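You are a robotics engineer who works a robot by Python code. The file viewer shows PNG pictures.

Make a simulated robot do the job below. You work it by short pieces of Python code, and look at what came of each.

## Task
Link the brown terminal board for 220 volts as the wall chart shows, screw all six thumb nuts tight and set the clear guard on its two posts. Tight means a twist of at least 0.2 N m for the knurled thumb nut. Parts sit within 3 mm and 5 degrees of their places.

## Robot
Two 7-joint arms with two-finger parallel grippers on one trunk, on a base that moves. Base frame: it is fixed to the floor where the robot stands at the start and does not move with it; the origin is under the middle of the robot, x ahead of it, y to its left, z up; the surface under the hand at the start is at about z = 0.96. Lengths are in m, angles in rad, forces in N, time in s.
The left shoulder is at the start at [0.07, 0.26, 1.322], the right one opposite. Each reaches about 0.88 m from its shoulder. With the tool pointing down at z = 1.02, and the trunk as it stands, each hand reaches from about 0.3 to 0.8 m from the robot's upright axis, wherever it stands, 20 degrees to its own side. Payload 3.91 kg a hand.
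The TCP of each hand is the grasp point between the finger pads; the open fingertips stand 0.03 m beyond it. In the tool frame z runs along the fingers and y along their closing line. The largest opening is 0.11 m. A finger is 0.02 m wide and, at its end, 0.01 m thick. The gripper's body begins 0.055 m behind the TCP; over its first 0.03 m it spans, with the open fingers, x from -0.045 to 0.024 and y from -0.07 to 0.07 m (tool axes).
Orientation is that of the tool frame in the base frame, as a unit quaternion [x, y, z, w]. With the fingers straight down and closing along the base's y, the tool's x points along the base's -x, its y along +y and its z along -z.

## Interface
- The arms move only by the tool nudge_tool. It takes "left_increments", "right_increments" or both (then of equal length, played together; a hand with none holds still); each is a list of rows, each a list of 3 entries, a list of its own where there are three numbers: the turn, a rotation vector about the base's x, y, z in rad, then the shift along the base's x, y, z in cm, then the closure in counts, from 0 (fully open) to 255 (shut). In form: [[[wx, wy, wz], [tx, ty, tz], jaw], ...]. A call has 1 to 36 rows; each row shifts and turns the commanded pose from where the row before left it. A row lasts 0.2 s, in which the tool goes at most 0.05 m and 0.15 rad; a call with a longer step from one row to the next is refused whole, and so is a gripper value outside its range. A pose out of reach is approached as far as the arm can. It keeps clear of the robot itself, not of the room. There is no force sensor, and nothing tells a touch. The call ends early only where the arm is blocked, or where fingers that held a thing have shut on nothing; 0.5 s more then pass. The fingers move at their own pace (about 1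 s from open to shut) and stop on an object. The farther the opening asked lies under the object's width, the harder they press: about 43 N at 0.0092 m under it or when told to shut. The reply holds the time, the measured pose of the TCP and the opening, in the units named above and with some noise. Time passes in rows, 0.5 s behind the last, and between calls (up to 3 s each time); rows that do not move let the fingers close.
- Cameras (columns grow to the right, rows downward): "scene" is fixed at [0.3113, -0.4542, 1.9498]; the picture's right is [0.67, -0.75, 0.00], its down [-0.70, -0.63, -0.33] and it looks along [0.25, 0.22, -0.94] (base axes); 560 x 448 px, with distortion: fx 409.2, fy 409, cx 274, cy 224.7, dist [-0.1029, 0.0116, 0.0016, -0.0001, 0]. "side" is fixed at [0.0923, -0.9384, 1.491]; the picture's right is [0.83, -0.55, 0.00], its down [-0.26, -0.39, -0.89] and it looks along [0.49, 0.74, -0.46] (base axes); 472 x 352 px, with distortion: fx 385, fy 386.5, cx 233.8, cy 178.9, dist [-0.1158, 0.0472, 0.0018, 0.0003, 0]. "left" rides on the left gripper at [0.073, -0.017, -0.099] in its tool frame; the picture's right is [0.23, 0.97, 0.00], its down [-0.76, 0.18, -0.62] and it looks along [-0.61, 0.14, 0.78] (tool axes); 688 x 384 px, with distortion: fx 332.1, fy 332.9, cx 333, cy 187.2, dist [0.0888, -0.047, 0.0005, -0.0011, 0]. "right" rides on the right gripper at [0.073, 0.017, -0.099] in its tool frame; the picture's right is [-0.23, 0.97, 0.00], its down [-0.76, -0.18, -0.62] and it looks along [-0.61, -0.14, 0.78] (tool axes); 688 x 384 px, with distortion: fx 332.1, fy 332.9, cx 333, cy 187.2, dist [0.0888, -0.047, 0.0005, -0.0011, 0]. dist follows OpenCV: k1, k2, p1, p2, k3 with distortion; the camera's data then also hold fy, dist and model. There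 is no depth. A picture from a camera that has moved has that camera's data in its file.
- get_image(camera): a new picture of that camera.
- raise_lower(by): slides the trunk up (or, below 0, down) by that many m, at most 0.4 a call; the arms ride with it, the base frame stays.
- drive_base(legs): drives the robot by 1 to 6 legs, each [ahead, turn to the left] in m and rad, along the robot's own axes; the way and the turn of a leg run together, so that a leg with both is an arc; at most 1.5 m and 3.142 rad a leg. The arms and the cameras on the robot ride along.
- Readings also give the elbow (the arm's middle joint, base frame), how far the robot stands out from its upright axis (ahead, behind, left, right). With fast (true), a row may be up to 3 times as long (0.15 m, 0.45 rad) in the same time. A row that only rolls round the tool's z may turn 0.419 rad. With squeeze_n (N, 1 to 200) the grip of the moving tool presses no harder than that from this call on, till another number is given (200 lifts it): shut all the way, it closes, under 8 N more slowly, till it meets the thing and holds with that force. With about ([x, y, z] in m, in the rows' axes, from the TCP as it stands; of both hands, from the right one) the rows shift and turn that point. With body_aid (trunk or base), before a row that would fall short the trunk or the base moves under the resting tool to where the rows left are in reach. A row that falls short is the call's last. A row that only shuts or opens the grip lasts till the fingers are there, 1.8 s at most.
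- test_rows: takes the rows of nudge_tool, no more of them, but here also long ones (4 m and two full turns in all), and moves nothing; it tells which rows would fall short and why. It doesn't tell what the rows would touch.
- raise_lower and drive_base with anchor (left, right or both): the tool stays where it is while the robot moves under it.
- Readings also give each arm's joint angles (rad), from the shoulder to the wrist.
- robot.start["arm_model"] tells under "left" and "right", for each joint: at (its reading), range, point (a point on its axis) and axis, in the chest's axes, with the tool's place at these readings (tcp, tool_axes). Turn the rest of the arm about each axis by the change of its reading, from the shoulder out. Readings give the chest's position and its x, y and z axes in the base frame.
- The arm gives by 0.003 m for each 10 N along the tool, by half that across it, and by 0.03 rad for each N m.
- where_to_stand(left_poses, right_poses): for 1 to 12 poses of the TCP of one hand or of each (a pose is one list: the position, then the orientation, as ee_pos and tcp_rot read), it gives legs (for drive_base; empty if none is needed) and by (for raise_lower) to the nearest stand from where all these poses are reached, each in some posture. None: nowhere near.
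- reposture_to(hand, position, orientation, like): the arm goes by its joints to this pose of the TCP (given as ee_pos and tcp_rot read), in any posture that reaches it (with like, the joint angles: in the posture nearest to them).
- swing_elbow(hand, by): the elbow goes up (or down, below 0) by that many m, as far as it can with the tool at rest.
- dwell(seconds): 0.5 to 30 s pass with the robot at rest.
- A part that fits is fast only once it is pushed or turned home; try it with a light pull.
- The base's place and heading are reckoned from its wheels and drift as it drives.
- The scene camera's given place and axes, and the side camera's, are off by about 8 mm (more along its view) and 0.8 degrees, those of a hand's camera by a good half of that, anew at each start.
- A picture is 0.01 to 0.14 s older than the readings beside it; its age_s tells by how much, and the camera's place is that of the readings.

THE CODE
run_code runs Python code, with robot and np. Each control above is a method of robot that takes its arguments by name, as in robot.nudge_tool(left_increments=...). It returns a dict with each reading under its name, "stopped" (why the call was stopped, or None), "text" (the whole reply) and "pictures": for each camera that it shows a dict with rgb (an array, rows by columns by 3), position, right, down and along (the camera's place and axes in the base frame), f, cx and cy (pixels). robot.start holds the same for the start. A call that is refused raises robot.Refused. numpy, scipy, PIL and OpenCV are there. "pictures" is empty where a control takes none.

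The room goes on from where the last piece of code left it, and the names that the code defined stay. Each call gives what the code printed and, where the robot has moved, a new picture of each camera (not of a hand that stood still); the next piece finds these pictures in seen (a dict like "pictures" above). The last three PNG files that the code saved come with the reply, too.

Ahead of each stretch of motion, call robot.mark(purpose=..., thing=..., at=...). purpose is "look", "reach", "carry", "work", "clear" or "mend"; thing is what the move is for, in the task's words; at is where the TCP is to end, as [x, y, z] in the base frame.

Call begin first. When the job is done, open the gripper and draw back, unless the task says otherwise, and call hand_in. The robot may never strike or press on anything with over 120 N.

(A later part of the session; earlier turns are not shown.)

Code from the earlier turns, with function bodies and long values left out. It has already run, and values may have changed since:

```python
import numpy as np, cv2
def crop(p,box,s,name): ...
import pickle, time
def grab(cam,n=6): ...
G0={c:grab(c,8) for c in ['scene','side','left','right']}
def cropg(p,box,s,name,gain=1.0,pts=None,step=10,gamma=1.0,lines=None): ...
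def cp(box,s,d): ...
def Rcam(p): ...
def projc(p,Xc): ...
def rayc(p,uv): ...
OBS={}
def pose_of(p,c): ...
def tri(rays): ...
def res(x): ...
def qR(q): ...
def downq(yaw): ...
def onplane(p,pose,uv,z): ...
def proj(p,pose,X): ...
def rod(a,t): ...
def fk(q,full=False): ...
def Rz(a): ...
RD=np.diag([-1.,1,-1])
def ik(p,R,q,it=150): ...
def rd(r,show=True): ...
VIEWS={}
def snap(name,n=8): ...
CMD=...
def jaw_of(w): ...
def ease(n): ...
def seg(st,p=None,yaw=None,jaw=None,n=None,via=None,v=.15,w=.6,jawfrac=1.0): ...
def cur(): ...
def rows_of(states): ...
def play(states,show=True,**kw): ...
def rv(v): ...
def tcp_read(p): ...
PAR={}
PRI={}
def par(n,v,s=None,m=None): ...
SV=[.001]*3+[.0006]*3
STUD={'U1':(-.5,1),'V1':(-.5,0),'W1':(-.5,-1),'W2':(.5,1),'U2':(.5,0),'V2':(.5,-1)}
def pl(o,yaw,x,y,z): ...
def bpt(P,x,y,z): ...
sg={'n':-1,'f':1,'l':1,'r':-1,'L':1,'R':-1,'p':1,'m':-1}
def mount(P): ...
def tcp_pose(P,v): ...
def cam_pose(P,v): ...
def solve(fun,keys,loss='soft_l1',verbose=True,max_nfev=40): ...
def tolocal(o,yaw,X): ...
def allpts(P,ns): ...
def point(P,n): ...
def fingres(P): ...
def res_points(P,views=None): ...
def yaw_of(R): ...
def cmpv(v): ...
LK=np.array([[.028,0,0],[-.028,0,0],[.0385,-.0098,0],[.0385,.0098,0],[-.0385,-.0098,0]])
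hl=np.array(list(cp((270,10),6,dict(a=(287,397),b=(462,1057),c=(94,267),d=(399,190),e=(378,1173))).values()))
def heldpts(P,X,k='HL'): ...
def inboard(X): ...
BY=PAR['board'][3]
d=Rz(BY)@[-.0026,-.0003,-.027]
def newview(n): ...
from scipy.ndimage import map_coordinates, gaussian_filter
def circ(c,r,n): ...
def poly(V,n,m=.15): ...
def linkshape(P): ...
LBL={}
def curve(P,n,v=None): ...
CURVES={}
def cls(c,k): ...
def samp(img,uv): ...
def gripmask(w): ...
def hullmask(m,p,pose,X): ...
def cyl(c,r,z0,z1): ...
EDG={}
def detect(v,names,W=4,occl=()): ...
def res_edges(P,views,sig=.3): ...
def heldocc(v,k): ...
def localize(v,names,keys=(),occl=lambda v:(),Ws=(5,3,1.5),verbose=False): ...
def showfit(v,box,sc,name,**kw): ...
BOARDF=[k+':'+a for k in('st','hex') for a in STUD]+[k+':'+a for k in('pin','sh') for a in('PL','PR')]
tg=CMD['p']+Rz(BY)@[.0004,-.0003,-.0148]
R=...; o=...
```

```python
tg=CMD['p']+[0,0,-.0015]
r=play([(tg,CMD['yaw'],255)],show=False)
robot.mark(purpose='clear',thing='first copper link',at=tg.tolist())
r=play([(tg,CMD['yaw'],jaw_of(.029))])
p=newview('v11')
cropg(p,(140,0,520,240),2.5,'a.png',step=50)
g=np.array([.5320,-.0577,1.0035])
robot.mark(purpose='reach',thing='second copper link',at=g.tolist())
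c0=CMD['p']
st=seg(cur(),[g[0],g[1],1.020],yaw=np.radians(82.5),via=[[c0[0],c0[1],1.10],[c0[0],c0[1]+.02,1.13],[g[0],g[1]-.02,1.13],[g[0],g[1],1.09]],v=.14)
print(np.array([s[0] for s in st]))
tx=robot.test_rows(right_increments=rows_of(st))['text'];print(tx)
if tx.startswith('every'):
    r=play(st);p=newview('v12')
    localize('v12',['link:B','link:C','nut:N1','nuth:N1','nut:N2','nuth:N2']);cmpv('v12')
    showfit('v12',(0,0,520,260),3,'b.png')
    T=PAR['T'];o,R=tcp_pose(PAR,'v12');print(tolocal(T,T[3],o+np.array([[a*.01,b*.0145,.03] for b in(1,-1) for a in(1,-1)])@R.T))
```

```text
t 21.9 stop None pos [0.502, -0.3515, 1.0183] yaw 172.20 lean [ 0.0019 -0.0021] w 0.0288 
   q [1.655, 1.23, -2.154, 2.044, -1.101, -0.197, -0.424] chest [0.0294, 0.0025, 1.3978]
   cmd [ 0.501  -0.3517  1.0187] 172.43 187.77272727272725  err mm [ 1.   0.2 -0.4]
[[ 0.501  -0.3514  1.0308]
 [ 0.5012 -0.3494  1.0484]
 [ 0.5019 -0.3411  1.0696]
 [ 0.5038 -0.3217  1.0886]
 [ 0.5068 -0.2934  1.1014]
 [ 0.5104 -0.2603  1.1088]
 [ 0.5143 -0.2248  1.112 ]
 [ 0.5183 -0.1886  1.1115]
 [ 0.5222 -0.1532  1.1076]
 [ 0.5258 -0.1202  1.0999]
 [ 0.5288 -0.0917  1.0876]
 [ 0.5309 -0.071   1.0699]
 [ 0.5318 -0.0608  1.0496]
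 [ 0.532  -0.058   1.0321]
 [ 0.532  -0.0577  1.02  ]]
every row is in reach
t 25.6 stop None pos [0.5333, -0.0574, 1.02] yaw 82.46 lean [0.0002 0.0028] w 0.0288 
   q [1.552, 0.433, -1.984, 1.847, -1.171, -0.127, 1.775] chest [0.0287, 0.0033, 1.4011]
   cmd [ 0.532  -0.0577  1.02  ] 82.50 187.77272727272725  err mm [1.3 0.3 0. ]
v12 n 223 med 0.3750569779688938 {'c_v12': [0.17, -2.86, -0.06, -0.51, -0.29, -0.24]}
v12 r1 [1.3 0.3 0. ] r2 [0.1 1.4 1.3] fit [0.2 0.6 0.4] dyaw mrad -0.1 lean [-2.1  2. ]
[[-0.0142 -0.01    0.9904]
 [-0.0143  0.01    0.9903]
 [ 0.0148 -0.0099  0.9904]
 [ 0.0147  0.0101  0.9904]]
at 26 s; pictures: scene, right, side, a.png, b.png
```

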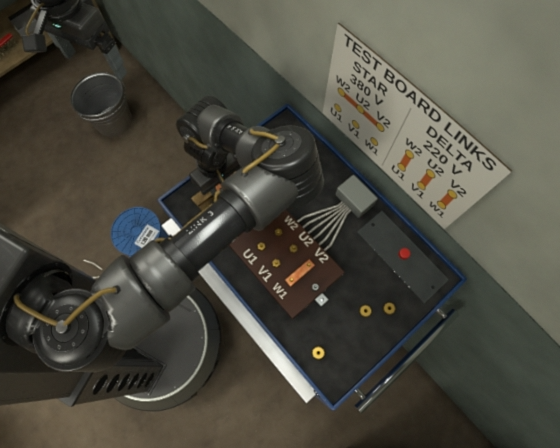

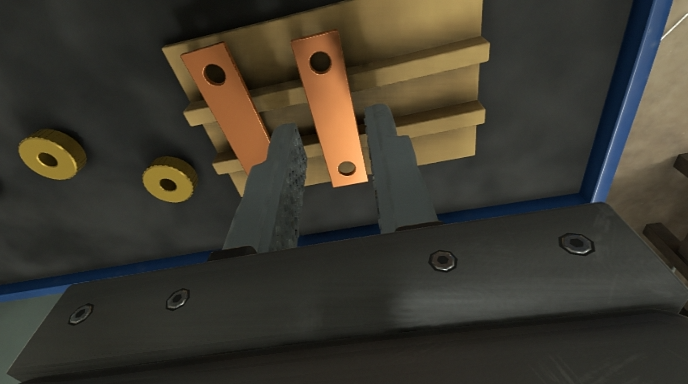

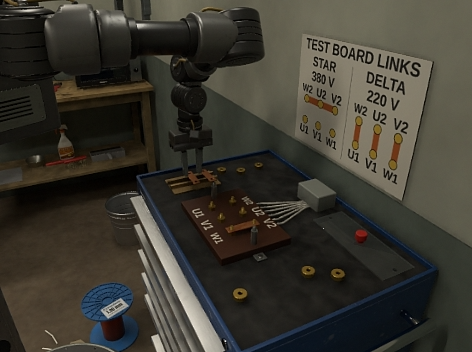

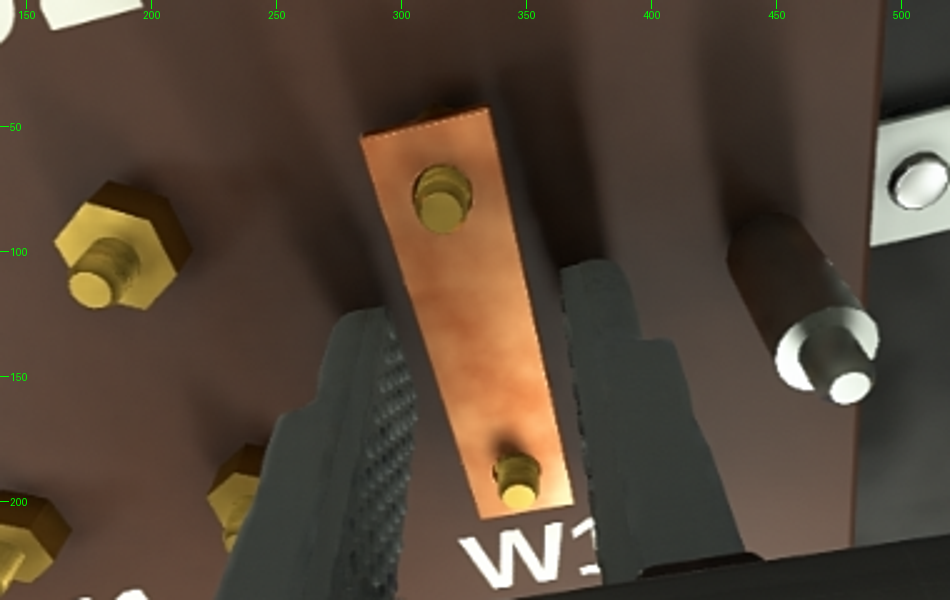

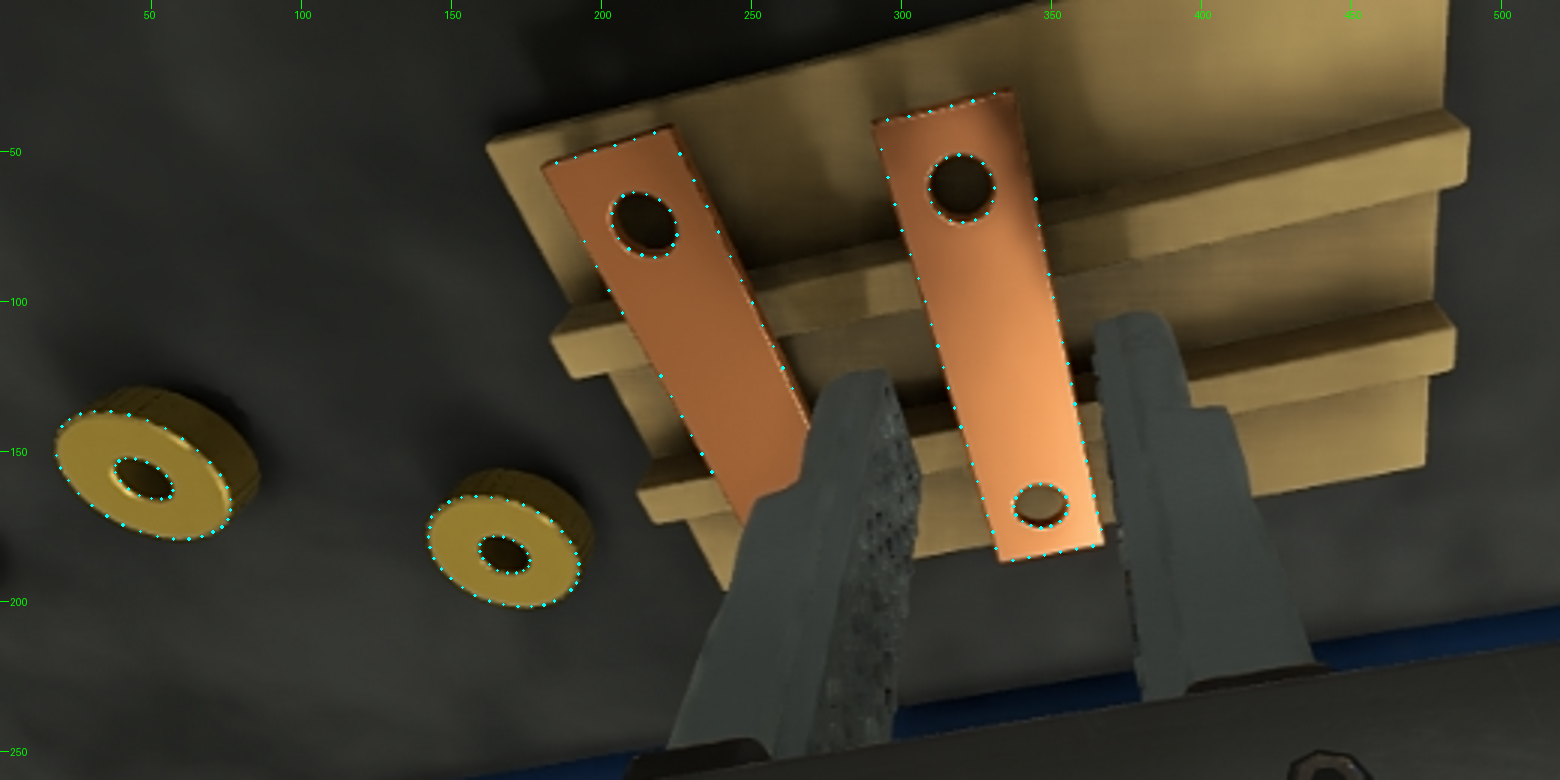

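```python
par('BL1',[0,-.056,0]);par('hlink',.0125)
_point1=point
def point(P,n):
    if n[0]=='R':
        T=P['T'];q=P['rail'];return pl(T,T[3],sg[n[1]]*T[4],q[3]+sg[n[2]]*q[0 if n[3]=='i' else 1],T[2]+q[2])
    return _point1(P,n)
par('rail',[.011,.018,.012,0])
OBS['v12']=cp((0,0),3,dict(Tfr=(485,145),Tnl=(1425,464),Rnmo=(1470,129),Rnmi=(1466,182),Rnpi=(1456,328),Rnpo=(1453,367),Rfmo=(549,339),Rfmi=(573,380),Rfpi=(636,493),Rfpo=(654,524)))
OBS['v6'].update(cp((130,0),4,dict(Rnmo=(1076,303),Rnmi=(1085,371),Rnpi=(1117,556),Rnpo=(1123,607),Rfpi=(41,803),Rfpo=(75,843))))
OBS['v0'].update(cp((540,0),8,dict(Rfmo=(338,1046),Rfmi=(392,1041),Rfpi=(535,1027),Rfpo=(589,1022),Rnmo=(718,113),Rnmi=(775,109))))
NUT=lambda *a:[k+':N%d'%i for i in a for k in('nut','nuth')]
LNK=lambda s:['link:'+a for a in s]
none=lambda v:()
FEAT={'v0':(BOARDF+LNK('ABC')+NUT(1,4,5,6),none),'v1':(BOARDF+LNK('ABC')+NUT(2,3,4,5),none),'v2':(BOARDF+LNK('ABC')+NUT(1),none),'v3':(LNK('ABC')+NUT(1,2),none),'v4':(LNK('ABC')+NUT(1,2),none),'v5':(LNK('ABC')+NUT(1,2),none),
 'v6':(LNK('BC')+NUT(1,2)+['hlink:HL'],none),'v7':(LNK('BC')+NUT(1,2)+['hlink:HL'],none),'v8':(BOARDF+NUT(6)+['hlink:HL'],lambda v:heldocc(v,'HL')),'v9':(BOARDF+NUT(6),lambda v:heldocc(v,'HL')),
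 'v10':([n for n in BOARDF if n not in('hex:W1','hex:V2')]+NUT(6),none),'v11':([n for n in BOARDF if n not in('hex:W1','hex:V2')]+NUT(6)+['blink:1'],none),'v12':(LNK('BC')+NUT(1,2),none)}
def gsolve(iters=4,fixed=(),show=None):
    """Gauss-Newton with per-view blocks and Cauchy weights"""
    vs=[v for v in VIEWS if (v in OBS or EDG.get(v)) and 'c_'+v in PAR]
    gk=[k for k in PAR if not k.startswith('c_') and k not in fixed];keys=gk+['c_'+v for v in vs]
    idx=dict(zip(keys,np.cumsum([0]+[len(PAR[k]) for k in keys])));N=sum(len(PAR[k]) for k in keys)
    def rview(P,v): return np.r_[res_points(P,[v])*.8,res_edges(P,[v],.45)]
    class Spy(dict):
        def __getitem__(s,k): s.used.add(k);return dict.__getitem__(s,k)
    for it in range(iters):
        H=np.eye(N)*1.0;g=np.zeros(N);cost=0;cnt=0
        for f in [lambda P,v=v:rview(P,v) for v in vs]+[fingres]+EXTRA:
            sp=Spy(PAR);sp.used=set();r0=f(sp);w=1/(1+(r0/1.5)**2);cols=[];J=[]
            for k in sp.used:
                if k not in idx: continue
                for i in range(len(PAR[k])):
                    P=dict(PAR);P[k]=PAR[k].copy();P[k][i]+=1e-6;J.append((f(P)-r0)/1e-6);cols.append(idx[k]+i)
            J=np.array(J);H[np.ix_(cols,cols)]+=(J*w)@J.T;g[cols]+=(J*w)@r0;cost+=np.abs(r0).sum();cnt+=len(r0)
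        for k in keys:
            if k in PRI:
                ii=np.arange(len(PAR[k]))+idx[k];H[ii,ii]+=1/PRI[k][1]**2;g[ii]+=(PAR[k]-PRI[k][0])/PRI[k][1]**2
        dx=-np.linalg.solve(H,g)
        for k in keys: PAR[k]=PAR[k]+dx[idx[k]:idx[k]+len(PAR[k])]
    sd=np.sqrt(np.diag(np.linalg.inv(H)));print('mean abs',cost/cnt,cnt)
    for k in keys:
        if show is True or (show and k in show): print(k,(PAR[k]*1e3).round(2),'+-',(sd[idx[k]:idx[k]+len(PAR[k])]*1e3).round(2))
EXTRA=[]
t0=time.time()
for v in ['v11']: localize(v,FEAT[v][0],['BL1'])
for W in(2,1.5):
    for v,(ns,oc) in FEAT.items(): detect(v,ns,W,oc(v))
    gsolve(3,show=(W==1.5))
print(time.time()-t0)
for v in FEAT:
    if v not in('v0','v1'):cmpv(v)
T=PAR['T'];o,R=tcp_pose(PAR,'v12');print(tolocal(T,T[3],o+np.array([[a*.01,b*.0145,.03] for b in(1,-1) for a in(1,-1)])@R.T))
print(tolocal(T,T[3],np.r_[PAR['LB'][:2],0]))
for v,w in [('v5',.015),('v6',.0095)]:
    o,R=tcp_pose(PAR,v);print(tolocal(T,T[3],o+np.array([[a*.01,b*w,.03] for b in(1,-1) for a in(1,-1)])@R.T))
```

```text
v11 n 193 med 0.16998435851832078 {'c_v11': [-0.85, -0.74, 1.65, 0.19, 0.79, 0.01], 'BL1': [-0.35, -55.49, 0.31]}
mean abs 0.4096132820242991 4022
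mean abs 0.40683544925769266 4033
mount [ 0.73 -6.67 -2.05  0.61  1.55 -1.3 ] +- [0.56 0.9  1.1  0.16 0.61 0.88]
odo [ 1.38  0.36 -3.91] +- [0.87 0.84 1.04]
board [ 509.53 -296.54  978.24 -135.71] +- [0.25 0.24 1.1  1.39]
pitch [56.03] +- [0.07]
bdim [ 84.21 124.18] +- [0.16 0.18]
hstud [21.92] +- [0.14]
hhex [10.38] +- [0.14]
post [107.12  44.38  34.38] +- [0.13 0.16 0.16]
br [137.25 -12.87] +- [0.2  0.35]
LA [ 492.3   -52.26 1381.47] +- [0.25 0.32 1.54]
LB [ 532.03  -57.1  1435.89] +- [0.26 0.3  1.6 ]
LC [ 575.32  -68.   1488.91] +- [0.26 0.28 1.55]
zl [977.34] +- [1.09]
zn [973.04] +- [1.09]
N1 [634.12 -51.11] +- [0.33 0.3 ]
N2 [680.49 -86.13] +- [0.35 0.3 ]
N3 [746.21 -86.92] +- [0.43 0.39]
N4 [ 537.61 -527.75] +- [0.52 0.42]
N5 [ 580.06 -567.59] +- [0.57 0.47]
N6 [ 388.99 -504.82] +- [0.53 0.42]
T [ 532.06  -57.17  963.11 -134.94   69.85   44.94] +- [0.26 0.32 1.11 1.49 0.11 0.09]
G [ 711.45 -515.    961.63 -147.29   44.84  120.18   22.92] +- [0.61 0.52 1.2  1.94 0.22 0.24 0.52]
rhex [9.6] +- [0.02]
fing [0.22 0.51 0.13] +- [0.14 0.16 0.94]
HL [-0.35 -0.06 28.49 -5.16 -6.22  0.22] +- [ 0.29  0.13  1.1  11.83  4.22  1.71]
rst [2.98] +- [0.02]
rpin [2.51] +- [0.02]
rpost [7.] +- [0.03]
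rn [13.11] +- [0.02]
rnh [4.25] +- [0.02]
ldim [38.82  9.77  4.6 ] +- [0.05 0.02 0.01]
BL1 [ -0.67 -55.57  -0.23] +- [0.13 0.09 1.61]
hlink [12.95] +- [0.33]
rail [11.3  18.49 11.27  0.03] +- [0.06 0.07 0.14 0.1 ]
c_v1 [ 0.28 -0.31 -0.7   0.34  0.32  0.07] +- [0.64 0.78 0.44 0.42 0.33 0.36]
c_v2 [ 0.24  0.44  0.19 -0.49 -0.05  0.18] +- [0.84 0.76 0.56 0.23 0.23 0.27]
c_v3 [ 0.39  1.46 -0.33  0.58  0.29 -0.68] +- [0.85 0.66 0.48 0.23 0.23 0.21]
c_v0 [-1.37 -0.45  0.08 -0.03 -0.12  0.38] +- [0.58 0.72 0.95 0.58 0.58 0.3 ]
c_scene [ -5.68 -11.78   4.     0.32  -0.06  -6.6 ] +- [3.07 2.6  1.77 2.73 3.25 1.5 ]
c_side [-3.34  1.01 -2.27 -5.11  3.11  5.02] +- [1.51 1.8  1.62 1.59 1.71 1.46]
c_left [-4.17  2.87  0.11  1.77  3.56 17.76] +- [2.51 2.94 2.26 1.54 1.45 1.3 ]
c_v4 [-0.08 -0.24  0.43 -0.54 -0.14  0.48] +- [0.81 0.63 0.49 0.23 0.22 0.21]
c_v5 [ 0.53  1.18  0.7  -0.24  0.18  0.19] +- [0.8  0.64 0.49 0.23 0.22 0.21]
c_v6 [-0.02 -0.9   0.3  -0.27 -0.37  0.04] +- [0.84 0.67 0.52 0.23 0.22 0.22]
c_v7 [ 0.14  0.19 -1.11  0.36 -0.13  0.65] +- [0.86 0.71 0.54 0.23 0.22 0.23]
c_v8 [ 0.46 -0.11 -0.08  0.18 -0.54 -1.17] +- [0.53 0.68 0.46 0.28 0.26 0.19]
c_v9 [-0.2  -0.31 -0.51  0.3  -0.15 -0.13] +- [0.55 0.72 0.49 0.28 0.25 0.2 ]
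c_v10 [ 0.27 -0.74  0.06  0.36  0.64  0.06] +- [0.56 0.69 0.5  0.28 0.25 0.2 ]
c_v11 [ 1.12 -1.13  0.61 -0.22  0.48 -0.2 ] +- [0.56 0.69 0.51 0.28 0.25 0.2 ]
c_v12 [ 0.33  0.63  0.02 -0.41 -0.54  0.12] +- [0.86 0.65 0.5  0.23 0.23 0.2 ]
4.393061399459839
v2 r1 [0.6 0.2 0. ] r2 [1.6 0.4 0.7] fit [0.6 0.2 0.5] dyaw mrad 3.7 lean [-1.3  1.8]
v3 r1 [-0.8  2.1 -0.6] r2 [-0.8  1.5 -1.1] fit [-0.2  2.1 -1.5] dyaw mrad -4.2 lean [-3.   0.3]
v4 r1 [ 0.8 -0.7 -0.3] r2 [ 1.5  0.8 -0.3] fit [ 0.6 -0.1  0.2] dyaw mrad -4.9 lean [-3.7 -0.1]
v5 r1 [ 0.5 -1.6  3.8] r2 [ 1.5 -0.8  4.5] fit [ 0.7 -1.   4.3] dyaw mrad -5.0 lean [-10.4   3. ]
v6 r1 [2.5 0.2 4.2] r2 [ 2.2 -0.4  4.1] fit [ 2.1 -0.5  4.2] dyaw mrad 1.7 lean [-8.2  6.1]
v7 r1 [ 1.2 -1.8  1.7] r2 [0.5 0.2 1. ] fit [ 1.2 -0.9  2. ] dyaw mrad 1.0 lean [2.7 1.8]
v8 r1 [ 1.3 -0.   1.6] r2 [ 2.1 -0.9  2.1] fit [ 1.9 -1.   0.7] dyaw mrad -3.2 lean [-0.5 -0.7]
v9 r1 [-0.5 -0.6 -1. ] r2 [ 1.2  0.5 -1.2] fit [ 0.7 -0.2 -1.2] dyaw mrad -3.7 lean [-0.7 -1.7]
v10 r1 [ 0.4 -1.3 -0.6] r2 [-0.1 -0.1 -0.3] fit [ 0.5 -0.1 -0.4] dyaw mrad -3.9 lean [ 0.5 -0.5]
v11 r1 [ 1.   0.2 -0.4] r2 [ 0.8 -2.  -0.3] fit [ 0.7 -0.4 -0.5] dyaw mrad -3.7 lean [ 0.  -1.8]
v12 r1 [1.3 0.3 0. ] r2 [0.1 1.4 1.3] fit [0.3 0.3 0.7] dyaw mrad -0.0 lean [1.4 1.8]
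[[-0.0142 -0.0103  0.9908]
 [-0.0143  0.0097  0.9907]
 [ 0.0148 -0.0102  0.9908]
 [ 0.0147  0.0098  0.9907]]
[[-0.      0.0001  0.    ]]
[[-0.0549 -0.0099  0.9757]
 [-0.0538  0.01    0.9756]
 [-0.0249 -0.0115  0.976 ]
 [-0.0239  0.0084  0.976 ]]
[[-0.0481 -0.0097  0.9757]
 [-0.0472  0.0103  0.9756]
 [-0.0291 -0.0105  0.9758]
 [-0.0282  0.0094  0.9757]]
at 26 s; pictures: none, as the robot has not moved
```

```python
tg=CMD['p']+[-.0002,.0002,0];tg[2]=1.0035
r=play(seg(cur(),tg,n=3))
r=play([(CMD['p'],CMD['yaw'],255)],squeeze_n=25)
p=newview('v13');par('HLB',[0,0,.027,0,0,0],[1,1,1,.01,.02,1])
FEAT['v13']=(LNK('C')+NUT(1,2)+['hlink:HLB'],none)
localize('v13',FEAT['v13'][0],['HLB']);cmpv('v13')
showfit('v13',(100,0,520,260),3,'a.png')
```

```text
t 26.6 stop None pos [0.5323, -0.0577, 1.0036] yaw 82.46 lean [0.0017 0.0041] w 0.0288 
   q [1.517, 0.428, -1.993, 1.815, -1.15, -0.152, 1.749] chest [0.0287, 0.0033, 1.4011]
   cmd [ 0.5318 -0.0575  1.0035] 82.50 187.77272727272725  err mm [ 0.5 -0.2  0.1]
t 27.6 stop None pos [0.5326, -0.0577, 1.0034] yaw 82.46 lean [0.003  0.0026] w 0.019 
   q [1.515, 0.428, -1.993, 1.813, -1.15, -0.152, 1.747] chest [0.0287, 0.0032, 1.4011]
   cmd [ 0.5318 -0.0575  1.0035] 82.50 255  err mm [ 0.8 -0.2 -0.1]
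v13 n 186 med 0.134905672955235 {'c_v13': [0.42, -0.3, 0.02, 0.01, -0.64, -0.27], 'HLB': [-0.89, 0.07, 25.66, 0.03, 3.24, -3.14]}
v13 r1 [ 0.8 -0.2 -0.1] r2 [0.7 0.2 0.7] fit [ 0.8 -0.6  0. ] dyaw mrad 1.2 lean [2.4 2. ]
at 28 s; pictures: scene, right, side, a.png
```

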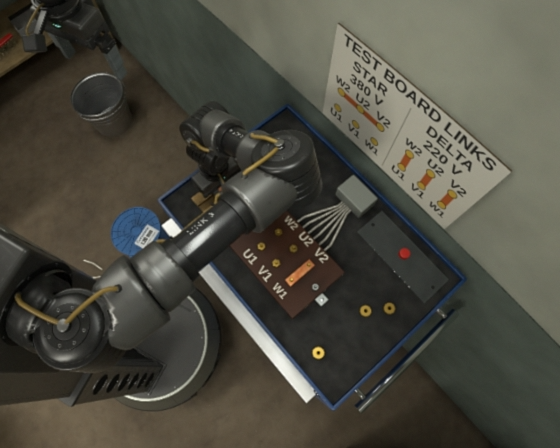

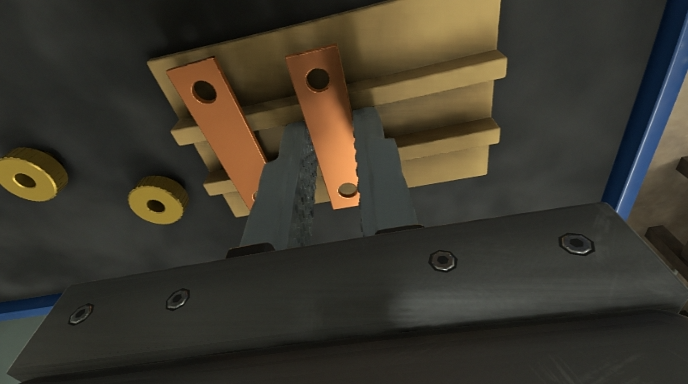

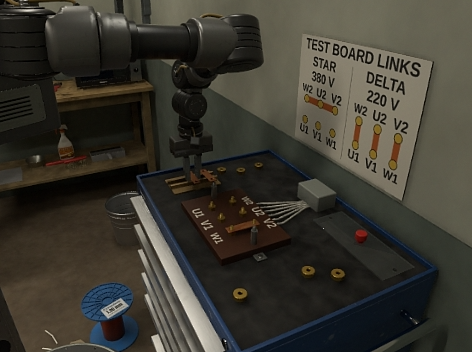

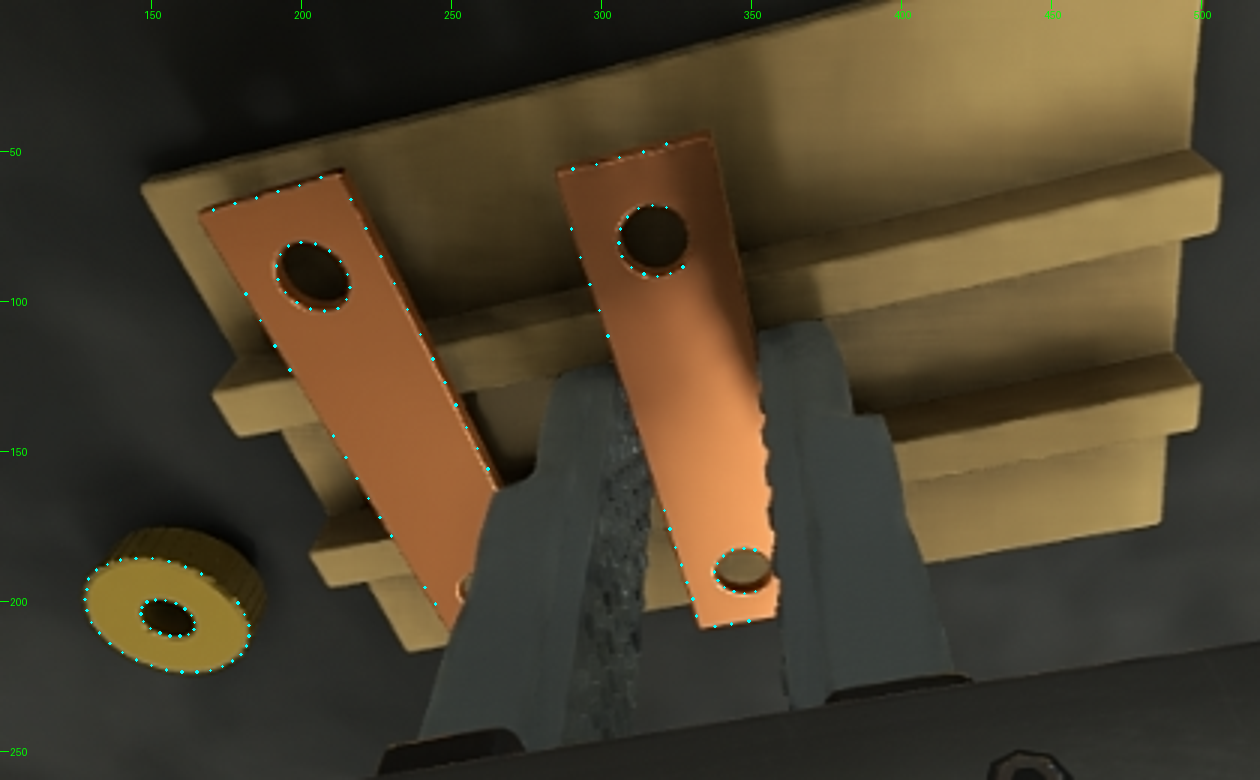

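```python
BY=PAR['board'][3]
def go(st,**kw):
    tx=robot.test_rows(right_increments=rows_of(st))['text']
    if not tx.startswith('every'): raise RuntimeError(tx)
    return play(st,**kw)
def arch(tg,yaw,top=1.13,jaw=None,v=.14,up=1.10,**kw):
    a=CMD['p'];tg=np.array(tg);d=(tg-a)*.07
    return seg(cur(),tg,yaw=yaw,jaw=jaw,via=[[a[0],a[1],up],[a[0]+d[0],a[1]+d[1],top],[tg[0]-d[0],tg[1]-d[1],top],[tg[0],tg[1],up]],v=v,**kw)
def link_target(k,row,h):
    yaw=np.pi+BY+PAR[k][5]+.0035
    return bpt(PAR,0,row*PAR['pitch'][0],h)-Rz(yaw)@RD@PAR[k][:3]-[.0007,-.0003,0],yaw
tg,yaw=link_target('HLB',0,.033)
robot.mark(purpose='carry',thing='second copper link, onto studs V1 and U2',at=[float(tg[0]),float(tg[1]),1.017])
st=arch(tg,yaw,top=1.12,v=.12);print(np.array([s[0] for s in st]))
r=go(st);p=newview('v14')
FEAT['v14']=([n for n in BOARDF if n not in('hex:W1','hex:V2')]+['blink:1','hlink:HLB'],lambda v:heldocc(v,'HLB'))
localize('v14',FEAT['v14'][0],[],FEAT['v14'][1]);cmpv('v14')
o,R=tcp_pose(PAR,'v14');print(inboard(o+heldpts(PAR,LK[:2],'HLB')@R.T)*1e3)
showfit('v14',(60,0,688,260),2.5,'a.png')
```

```text
[[ 0.5318 -0.0576  1.014 ]
 [ 0.5317 -0.0584  1.0293]
 [ 0.5314 -0.0616  1.0488]
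 [ 0.5305 -0.0714  1.0703]
 [ 0.5287 -0.0914  1.0882]
 [ 0.5262 -0.1184  1.0995]
 [ 0.5234 -0.1487  1.1055]
 [ 0.5205 -0.18    1.1076]
 [ 0.5176 -0.2109  1.1064]
 [ 0.5149 -0.2399  1.102 ]
 [ 0.5126 -0.2654  1.0936]
 [ 0.5108 -0.2845  1.0798]
 [ 0.51   -0.2937  1.0625]
 [ 0.5097 -0.296   1.0474]
 [ 0.5097 -0.2963  1.0369]]
t 31.0 stop None pos [0.5081, -0.2957, 1.0358] yaw 171.98 lean [0.0041 0.0017] w 0.019 
   q [1.686, 1.073, -2.161, 2.091, -1.115, -0.183, -0.222] chest [0.0281, 0.0039, 1.4025]
   cmd [ 0.5097 -0.2963  1.0369] 172.24 255  err mm [-1.6  0.6 -1.1]
v14 n 187 med 0.10497660837554547 {'c_v14': [1.68, 0.28, 0.97, 0.33, 0.47, 0.42]}
v14 r1 [-1.6  0.6 -1.1] r2 [ 0.4  0.8 -1.2] fit [-0.3  1.1 -0.7] dyaw mrad -3.0 lean [3.4 1. ]
[[ 26.7622   1.2755  32.2587]
 [-29.2378   1.2457  32.2611]]
at 31 s; pictures: scene, right, side, a.png
```

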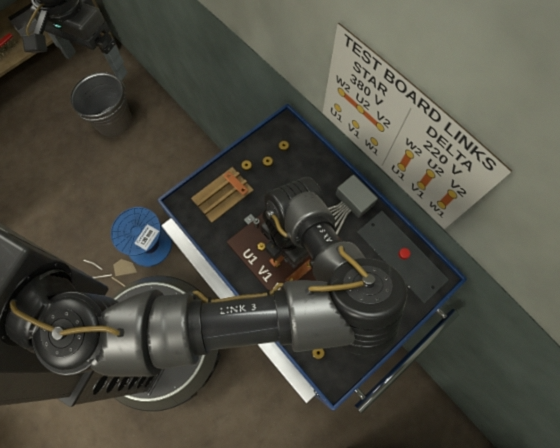

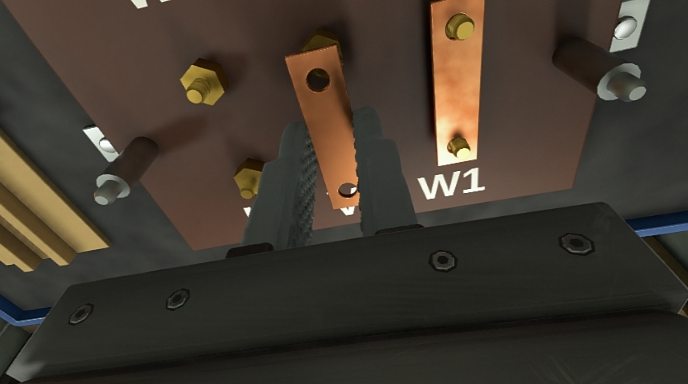

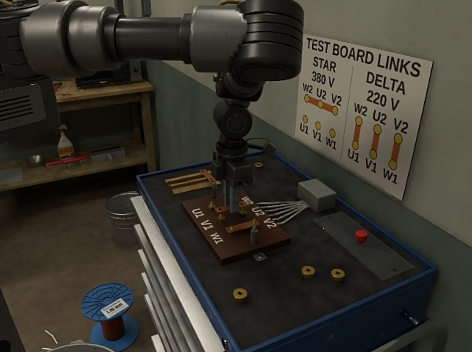

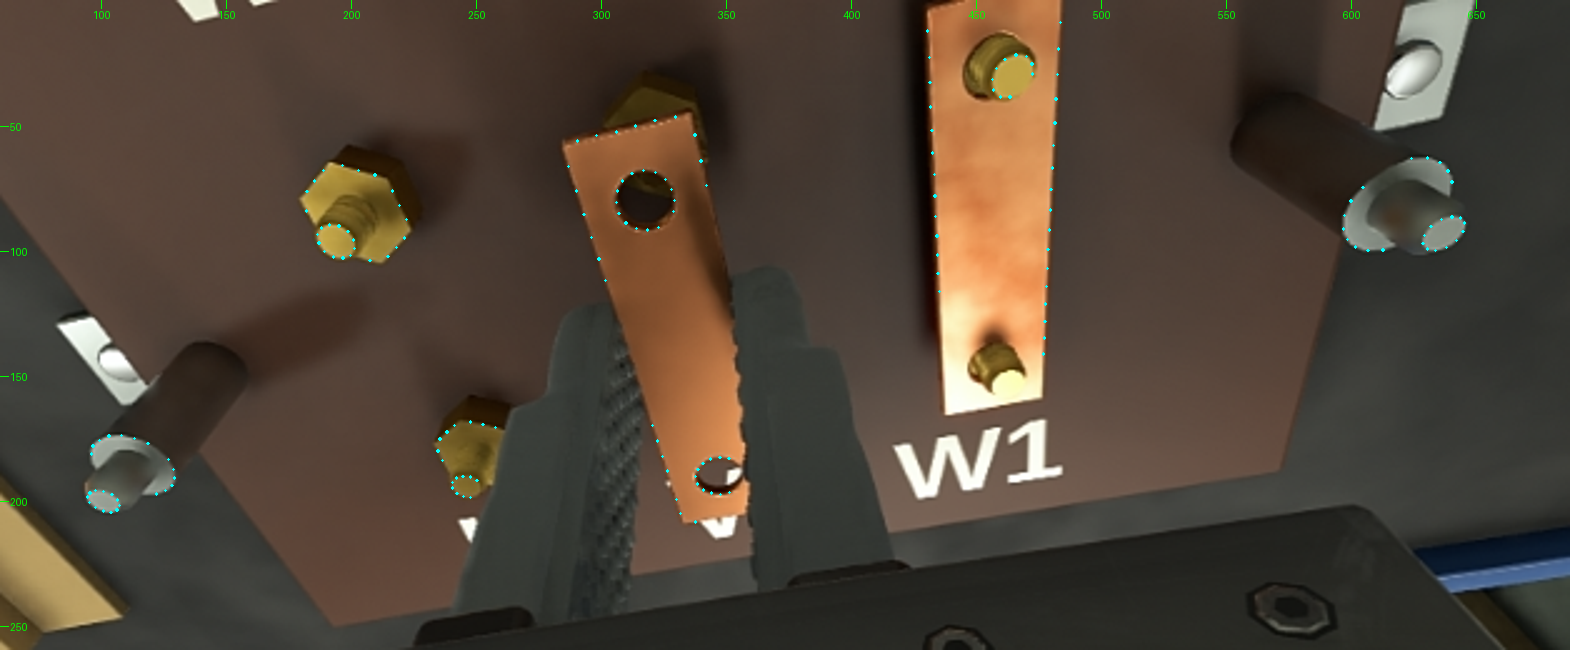

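```python
VC=[14]
def look(names,keys=(),occl=none,Ws=(5,3,1.5),keep=True):
    VC[0]+=1;v='v%d'%VC[0];newview(v);FEAT[v]=(names,occl);localize(v,names,keys,occl,Ws);cmpv(v);return v
def linkerr(v,k,row):
    o,R=tcp_pose(PAR,v);H=inboard(o+heldpts(PAR,LK[:2],k)@R.T);e=H.mean(0)-[0,row*PAR['pitch'][0],0]
    a=np.arctan2(H[0,1]-H[1,1],H[0,0]-H[1,0]);print('link err mm',(e*1e3).round(2),'ang mrad %.1f'%(a*1e3));return e,a
e,a=linkerr('v14','HLB',0)
r=play(seg(cur(),CMD['p']+Rz(BY)@[-e[0],-e[1],.0272-e[2]],n=2))
v=look(FEAT['v14'][0],[],FEAT['v14'][1]);e,a=linkerr(v,'HLB',0)
if np.hypot(*e[:2])<.001:
    tg=CMD['p']+Rz(BY)@[-e[0],-e[1],.0133-e[2]]
    r=play(seg(cur(),tg,via=[tg+[0,0,.012]],n=4))
    v=look([n for n in BOARDF if n not in('hex:W1','hex:V2','hex:V1','hex:U2')]+['blink:1']);linkerr(v,'HLB',0)
showfit(v,(140,0,520,240),3,'a.png')
```

```text
link err mm [-1.24  1.26 32.26] ang mrad 0.5
t 31.8 stop None pos [0.5111, -0.2963, 1.0317] yaw 171.98 lean [0.0041 0.0017] w 0.019 
   q [1.677, 1.073, -2.162, 2.075, -1.107, -0.185, -0.236] chest [0.0281, 0.004, 1.4025]
   cmd [ 0.5108 -0.2977  1.0318] 172.24 255  err mm [ 0.3  1.4 -0.1]
v15 n 190 med 0.10141184832809666 {'c_v15': [0.03, 0.47, 0.19, 0.47, -0.81, 0.28]}
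v15 r1 [ 0.3  1.4 -0.1] r2 [0.4 1.7 0.6] fit [0.8 0.8 0.5] dyaw mrad -4.5 lean [3.8 1.4]
link err mm [ 1.13 -0.25 28.46] ang mrad -1.0
at 32 s; pictures: scene, right, side, a.png
```

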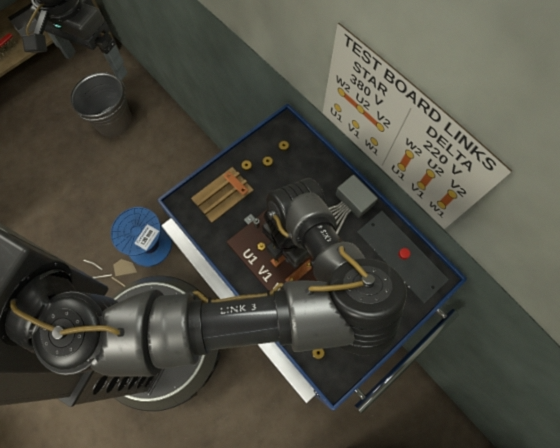

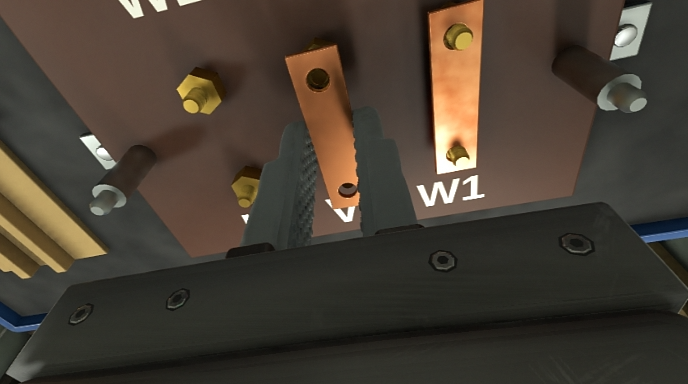

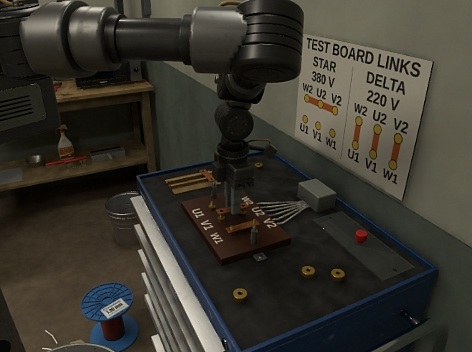

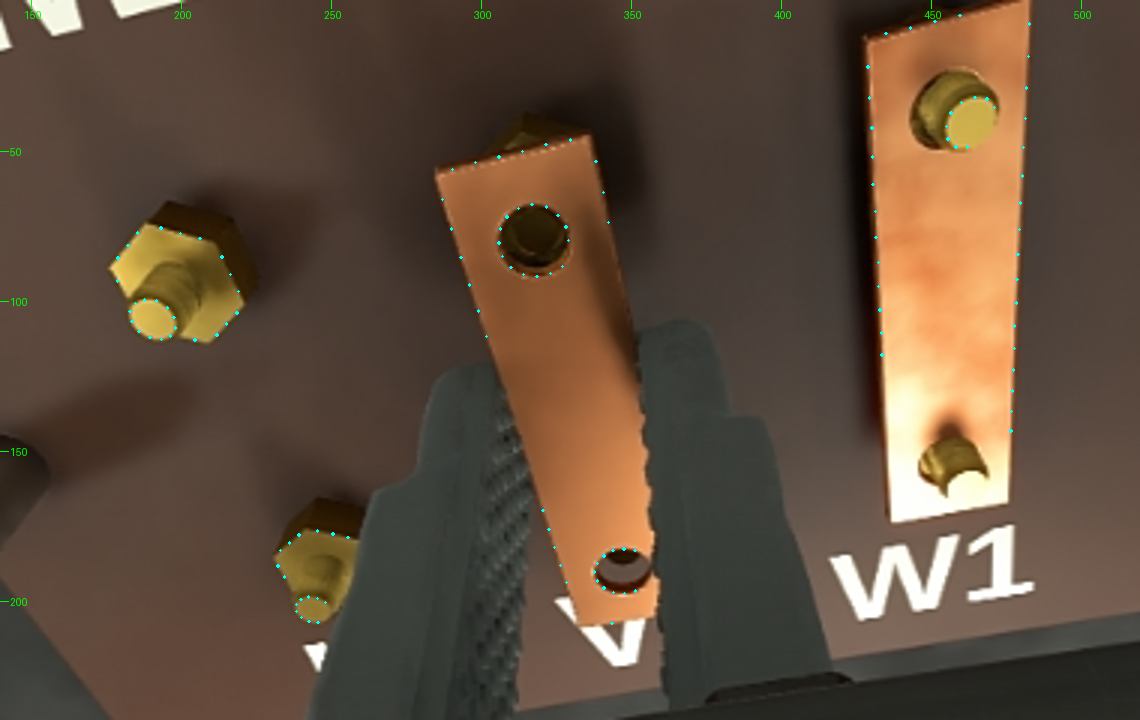

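```python
tg=CMD['p']+Rz(BY)@[-.0007,.0003,.0133-e[2]]
r=play(seg(cur(),tg,via=[tg+[0,0,.014]],n=4))
v=look([n for n in BOARDF if n not in('hex:W1','hex:V2','hex:V1','hex:U2')]+['blink:1']);linkerr(v,'HLB',0)
showfit(v,(140,0,520,240),3,'a.png')
```

```text
t 33.0 stop None pos [0.5107, -0.2981, 1.0184] yaw 171.98 lean [ 0.002  -0.0001] w 0.019 
   q [1.635, 1.068, -2.164, 2.053, -1.073, -0.209, -0.258] chest [0.0297, 0.0047, 1.4025]
   cmd [ 0.5101 -0.2973  1.0167] 172.24 255  err mm [ 0.6 -0.8  1.7]
v16 n 168 med 0.08925261511245682 {'c_v16': [-0.22, -0.08, 1.56, 0.33, 0.2, -0.51]}
v16 r1 [ 0.6 -0.8  1.7] r2 [0.1 0.2 1.2] fit [ 0.7 -0.1  1. ] dyaw mrad -3.4 lean [ 2.8 -0.1]
link err mm [ 0.42 -0.75 13.73] ang mrad 0.1
at 33 s; pictures: scene, right, side, a.png
```

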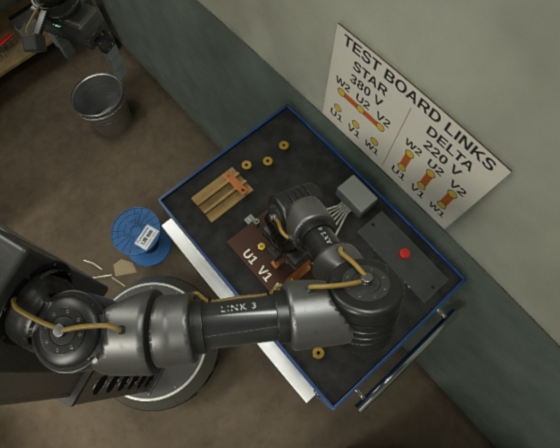

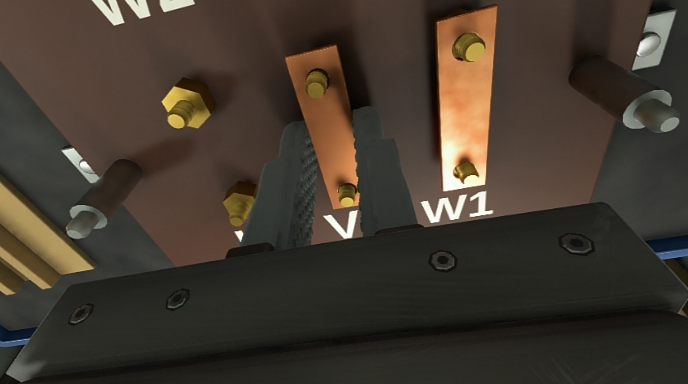

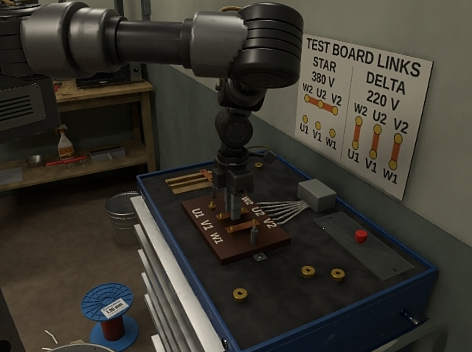

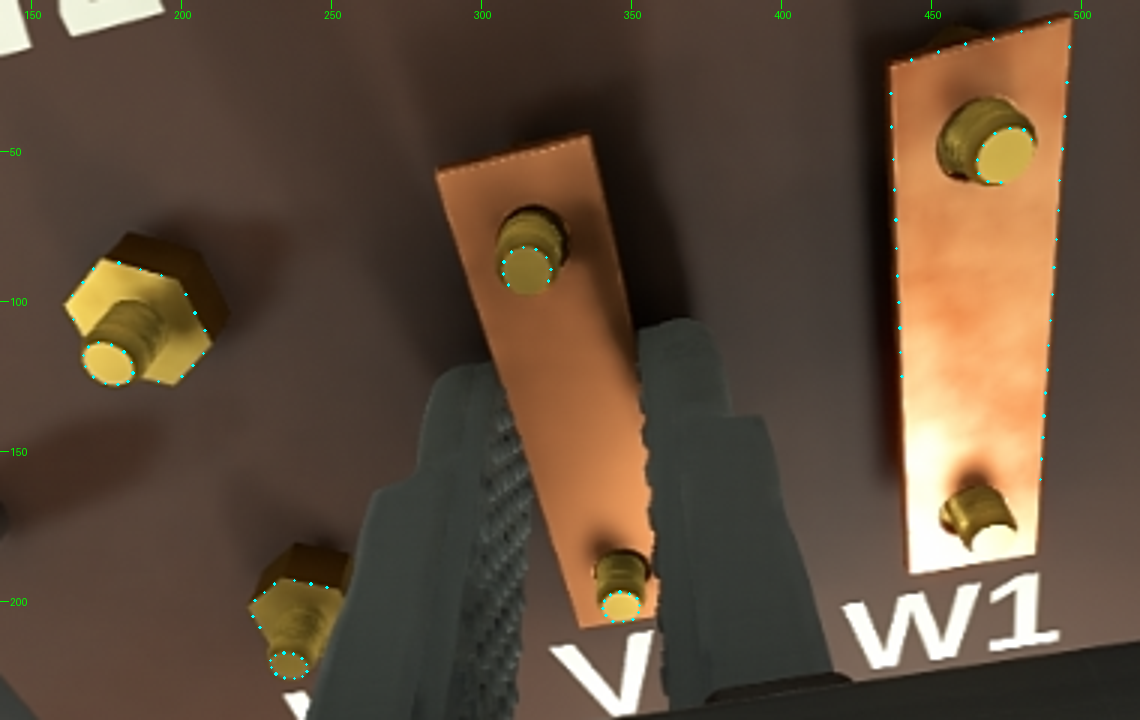

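```python
robot.mark(purpose='clear',thing='second copper link',at=CMD['p'].tolist())
r=play([(CMD['p'],CMD['yaw'],jaw_of(.029))],show=False)
par('BL2',[0,0,0])
B2=[n for n in BOARDF if n not in('hex:W1','hex:V2','hex:V1','hex:U2')]+['blink:1','blink:2']
v=look(B2,['BL2'])
T=PAR['T'];xl=tolocal(T,T[3],np.r_[PAR['LC'][:2],0])[0];g=pl(T,T[3],xl[0]-.0003,0,1.0035)-[.0005,0,0];print(g)
robot.mark(purpose='reach',thing='third copper link',at=g.tolist())
r=go(arch([g[0],g[1],1.020],np.radians(83),top=1.12))
v=look(LNK('C')+NUT(1,2,3))
showfit(v,(0,0,520,260),2.5,'b.png')
o,R=tcp_pose(PAR,v);print(tolocal(T,T[3],o+np.array([[a*.01,b*.0145,.03] for b in(1,-1) for a in(1,-1)])@R.T),xl)
```

```text
v17 n 200 med 0.09781818498541771 {'c_v17': [-0.12, 0.08, 1.43, 0.4, 0.18, -0.52], 'BL2': [0.36, -0.58, -0.6]}
v17 r1 [ 0.6 -1.3  1.3] r2 [ 0.2 -0.3  0.8] fit [ 0.8 -0.6  0.5] dyaw mrad -3.5 lean [ 4.4 -0.3]
[ 0.5752 -0.0631  1.0035]
t 37.3 stop None pos [0.5748, -0.0631, 1.0195] yaw 82.94 lean [0.0043 0.0012] w 0.0292 
   q [1.539, 0.445, -1.953, 1.686, -1.183, -0.07, 1.607] chest [0.0303, 0.003, 1.4008]
   cmd [ 0.5752 -0.0631  1.02  ] 83.00 187.77272727272725  err mm [-0.4 -0.  -0.5]
v18 n 202 med 0.18218589587064798 {'c_v18': [-0.39, -0.75, 0.22, 0.3, -0.43, 0.83]}
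v18 r1 [-0.4 -0.  -0.5] r2 [0.4 0.3 0.1] fit [ 0.3 -0.3  0.6] dyaw mrad -0.5 lean [3.1 1.3]
[[ 0.0294 -0.0105  0.9907]
 [ 0.0292  0.0095  0.9906]
 [ 0.0584 -0.0102  0.9906]
 [ 0.0582  0.0098  0.9906]] [ 0.0443 -0.0049  0.    ]
at 37 s; pictures: scene, right, side, b.png
```

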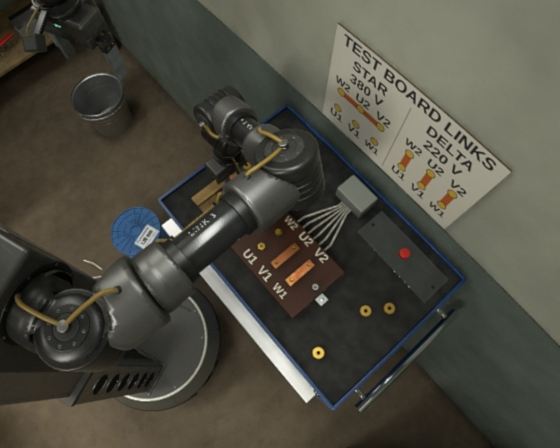

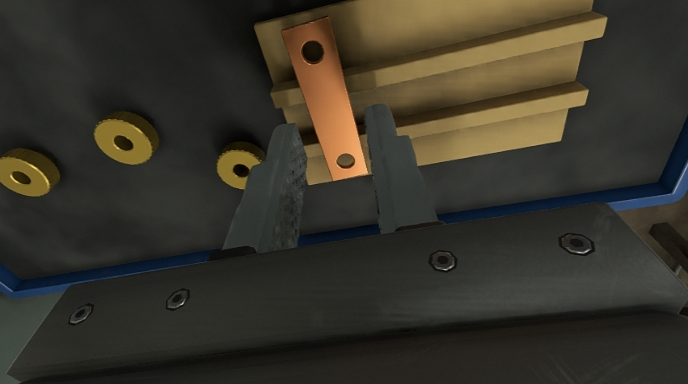

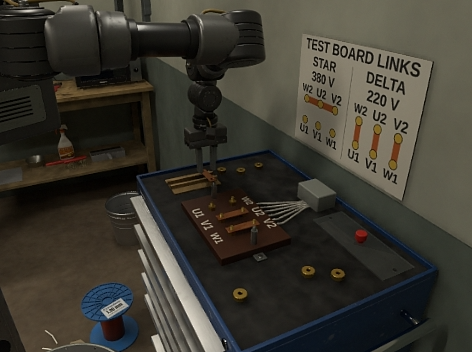

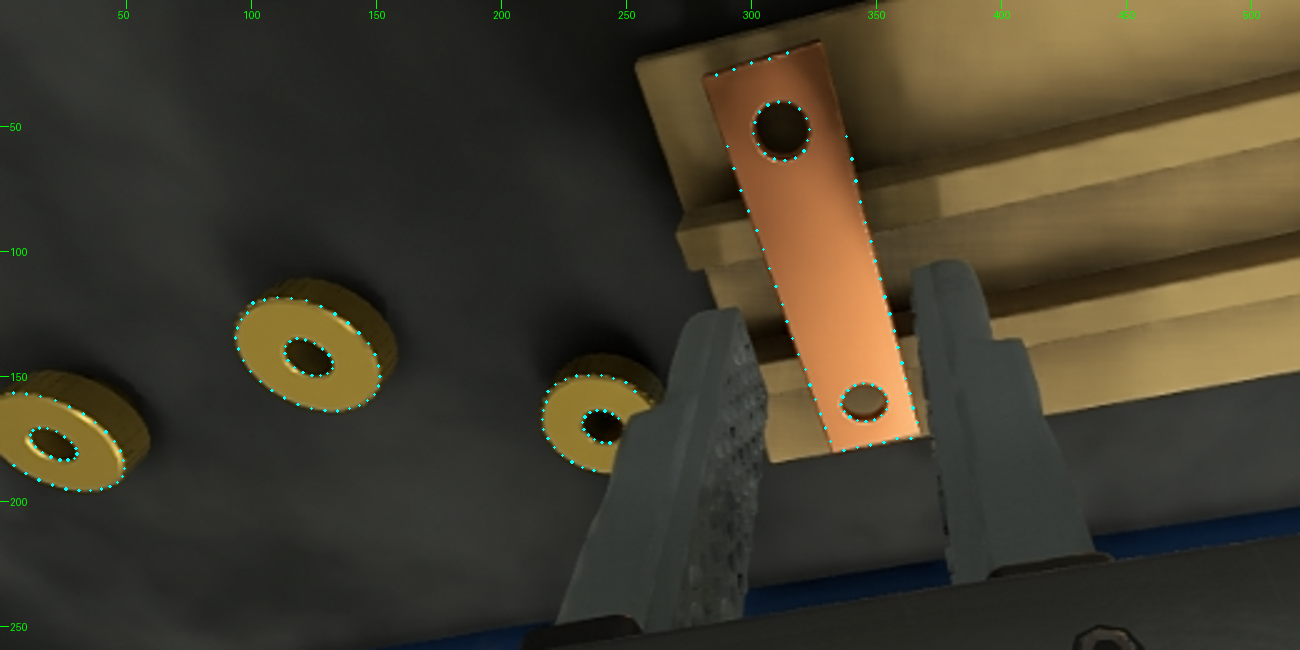

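```python
tg=CMD['p']+[0,.0005,0];tg[2]=1.0035
r=play(seg(cur(),tg,n=3))
r=play([(CMD['p'],CMD['yaw'],255)],squeeze_n=25)
par('HLC',[.0047,0,.026,0,0,0],[1,1,1,.01,.02,1])
v=look(NUT(1,2,3)+['hlink:HLC'],['HLC'])
showfit(v,(100,0,520,260),2,'a.png')
assert .018<r['right_width']<.021
tg,yaw=link_target('HLC',1,.032)
robot.mark(purpose='carry',thing='third copper link, onto studs U1 and W2',at=[float(tg[0]),float(tg[1]),1.017])
st=arch(tg,yaw,top=1.11,v=.10);print(np.array([s[0] for s in st]))
r=go(st)
v=look(B2+['hlink:HLC'],[],lambda v:heldocc(v,'HLC'));e,a=linkerr(v,'HLC',1)
showfit(v,(60,0,688,260),2.5,'b.png')
```

```text
t 38.3 stop None pos [0.575, -0.0631, 1.0041] yaw 83.03 lean [0.0015 0.0013] w 0.0292 
   q [1.508, 0.436, -1.96, 1.656, -1.162, -0.089, 1.587] chest [0.0302, 0.0029, 1.4008]
   cmd [ 0.5752 -0.0626  1.0035] 83.00 187.77272727272725  err mm [-0.2 -0.5  0.6]
t 39.6 stop None pos [0.575, -0.0629, 1.0038] yaw 83.03 lean [0.0043 0.0012] w 0.0188 
   q [1.508, 0.435, -1.96, 1.655, -1.162, -0.089, 1.587] chest [0.0302, 0.0028, 1.4008]
   cmd [ 0.5752 -0.0626  1.0035] 83.00 255  err mm [-0.2 -0.3  0.3]
v19 n 148 med 0.1401007852756712 {'c_v19': [-0.07, -1.34, 0.2, 0.73, 0.29, 0.18], 'HLC': [5.69, 0.1, 26.57, -0.9, -0.57, 7.34]}
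v19 r1 [-0.2 -0.3  0.3] r2 [-2.   0.3  0.5] fit [-0.3  0.3  0.6] dyaw mrad 1.0 lean [2.2 1.6]
[[ 0.5752 -0.0626  1.0124]
 [ 0.575  -0.063   1.0254]
 [ 0.5744 -0.0646  1.0421]
 [ 0.5726 -0.0698  1.0615]
 [ 0.568  -0.0824  1.0799]
 [ 0.5606 -0.1027  1.0923]
 [ 0.5519 -0.1267  1.0988]
 [ 0.5428 -0.1517  1.1013]
 [ 0.5338 -0.1765  1.1005]
 [ 0.5254 -0.1997  1.0965]
 [ 0.5181 -0.2197  1.0882]
 [ 0.5132 -0.2333  1.0744]
 [ 0.5113 -0.2386  1.0587]
 [ 0.5108 -0.2398  1.0457]
 [ 0.5108 -0.2399  1.0368]]
t 43.1 stop None pos [0.5111, -0.2395, 1.0376] yaw 172.78 lean [0.0021 0.0019] w 0.0188 
   q [1.672, 0.92, -2.145, 2.108, -1.112, -0.19, -0.066] chest [0.0291, 0.0042, 1.4033]
   cmd [ 0.5108 -0.2399  1.0368] 172.85 255  err mm [0.3 0.4 0.8]
v20 n 159 med 0.1770121106351926 {'c_v20': [1.72, -0.13, 1.45, 0.79, -0.3, 0.22]}
v20 r1 [0.3 0.4 0.8] r2 [-0.5 -0.5 -0.8] fit [ 0.7 -0.3  0.2] dyaw mrad 1.1 lean [2.2 0.4]
link err mm [-0.07 -0.05 32.21] ang mrad 4.6
at 43 s; pictures: scene, right, side, a.png, b.png
```

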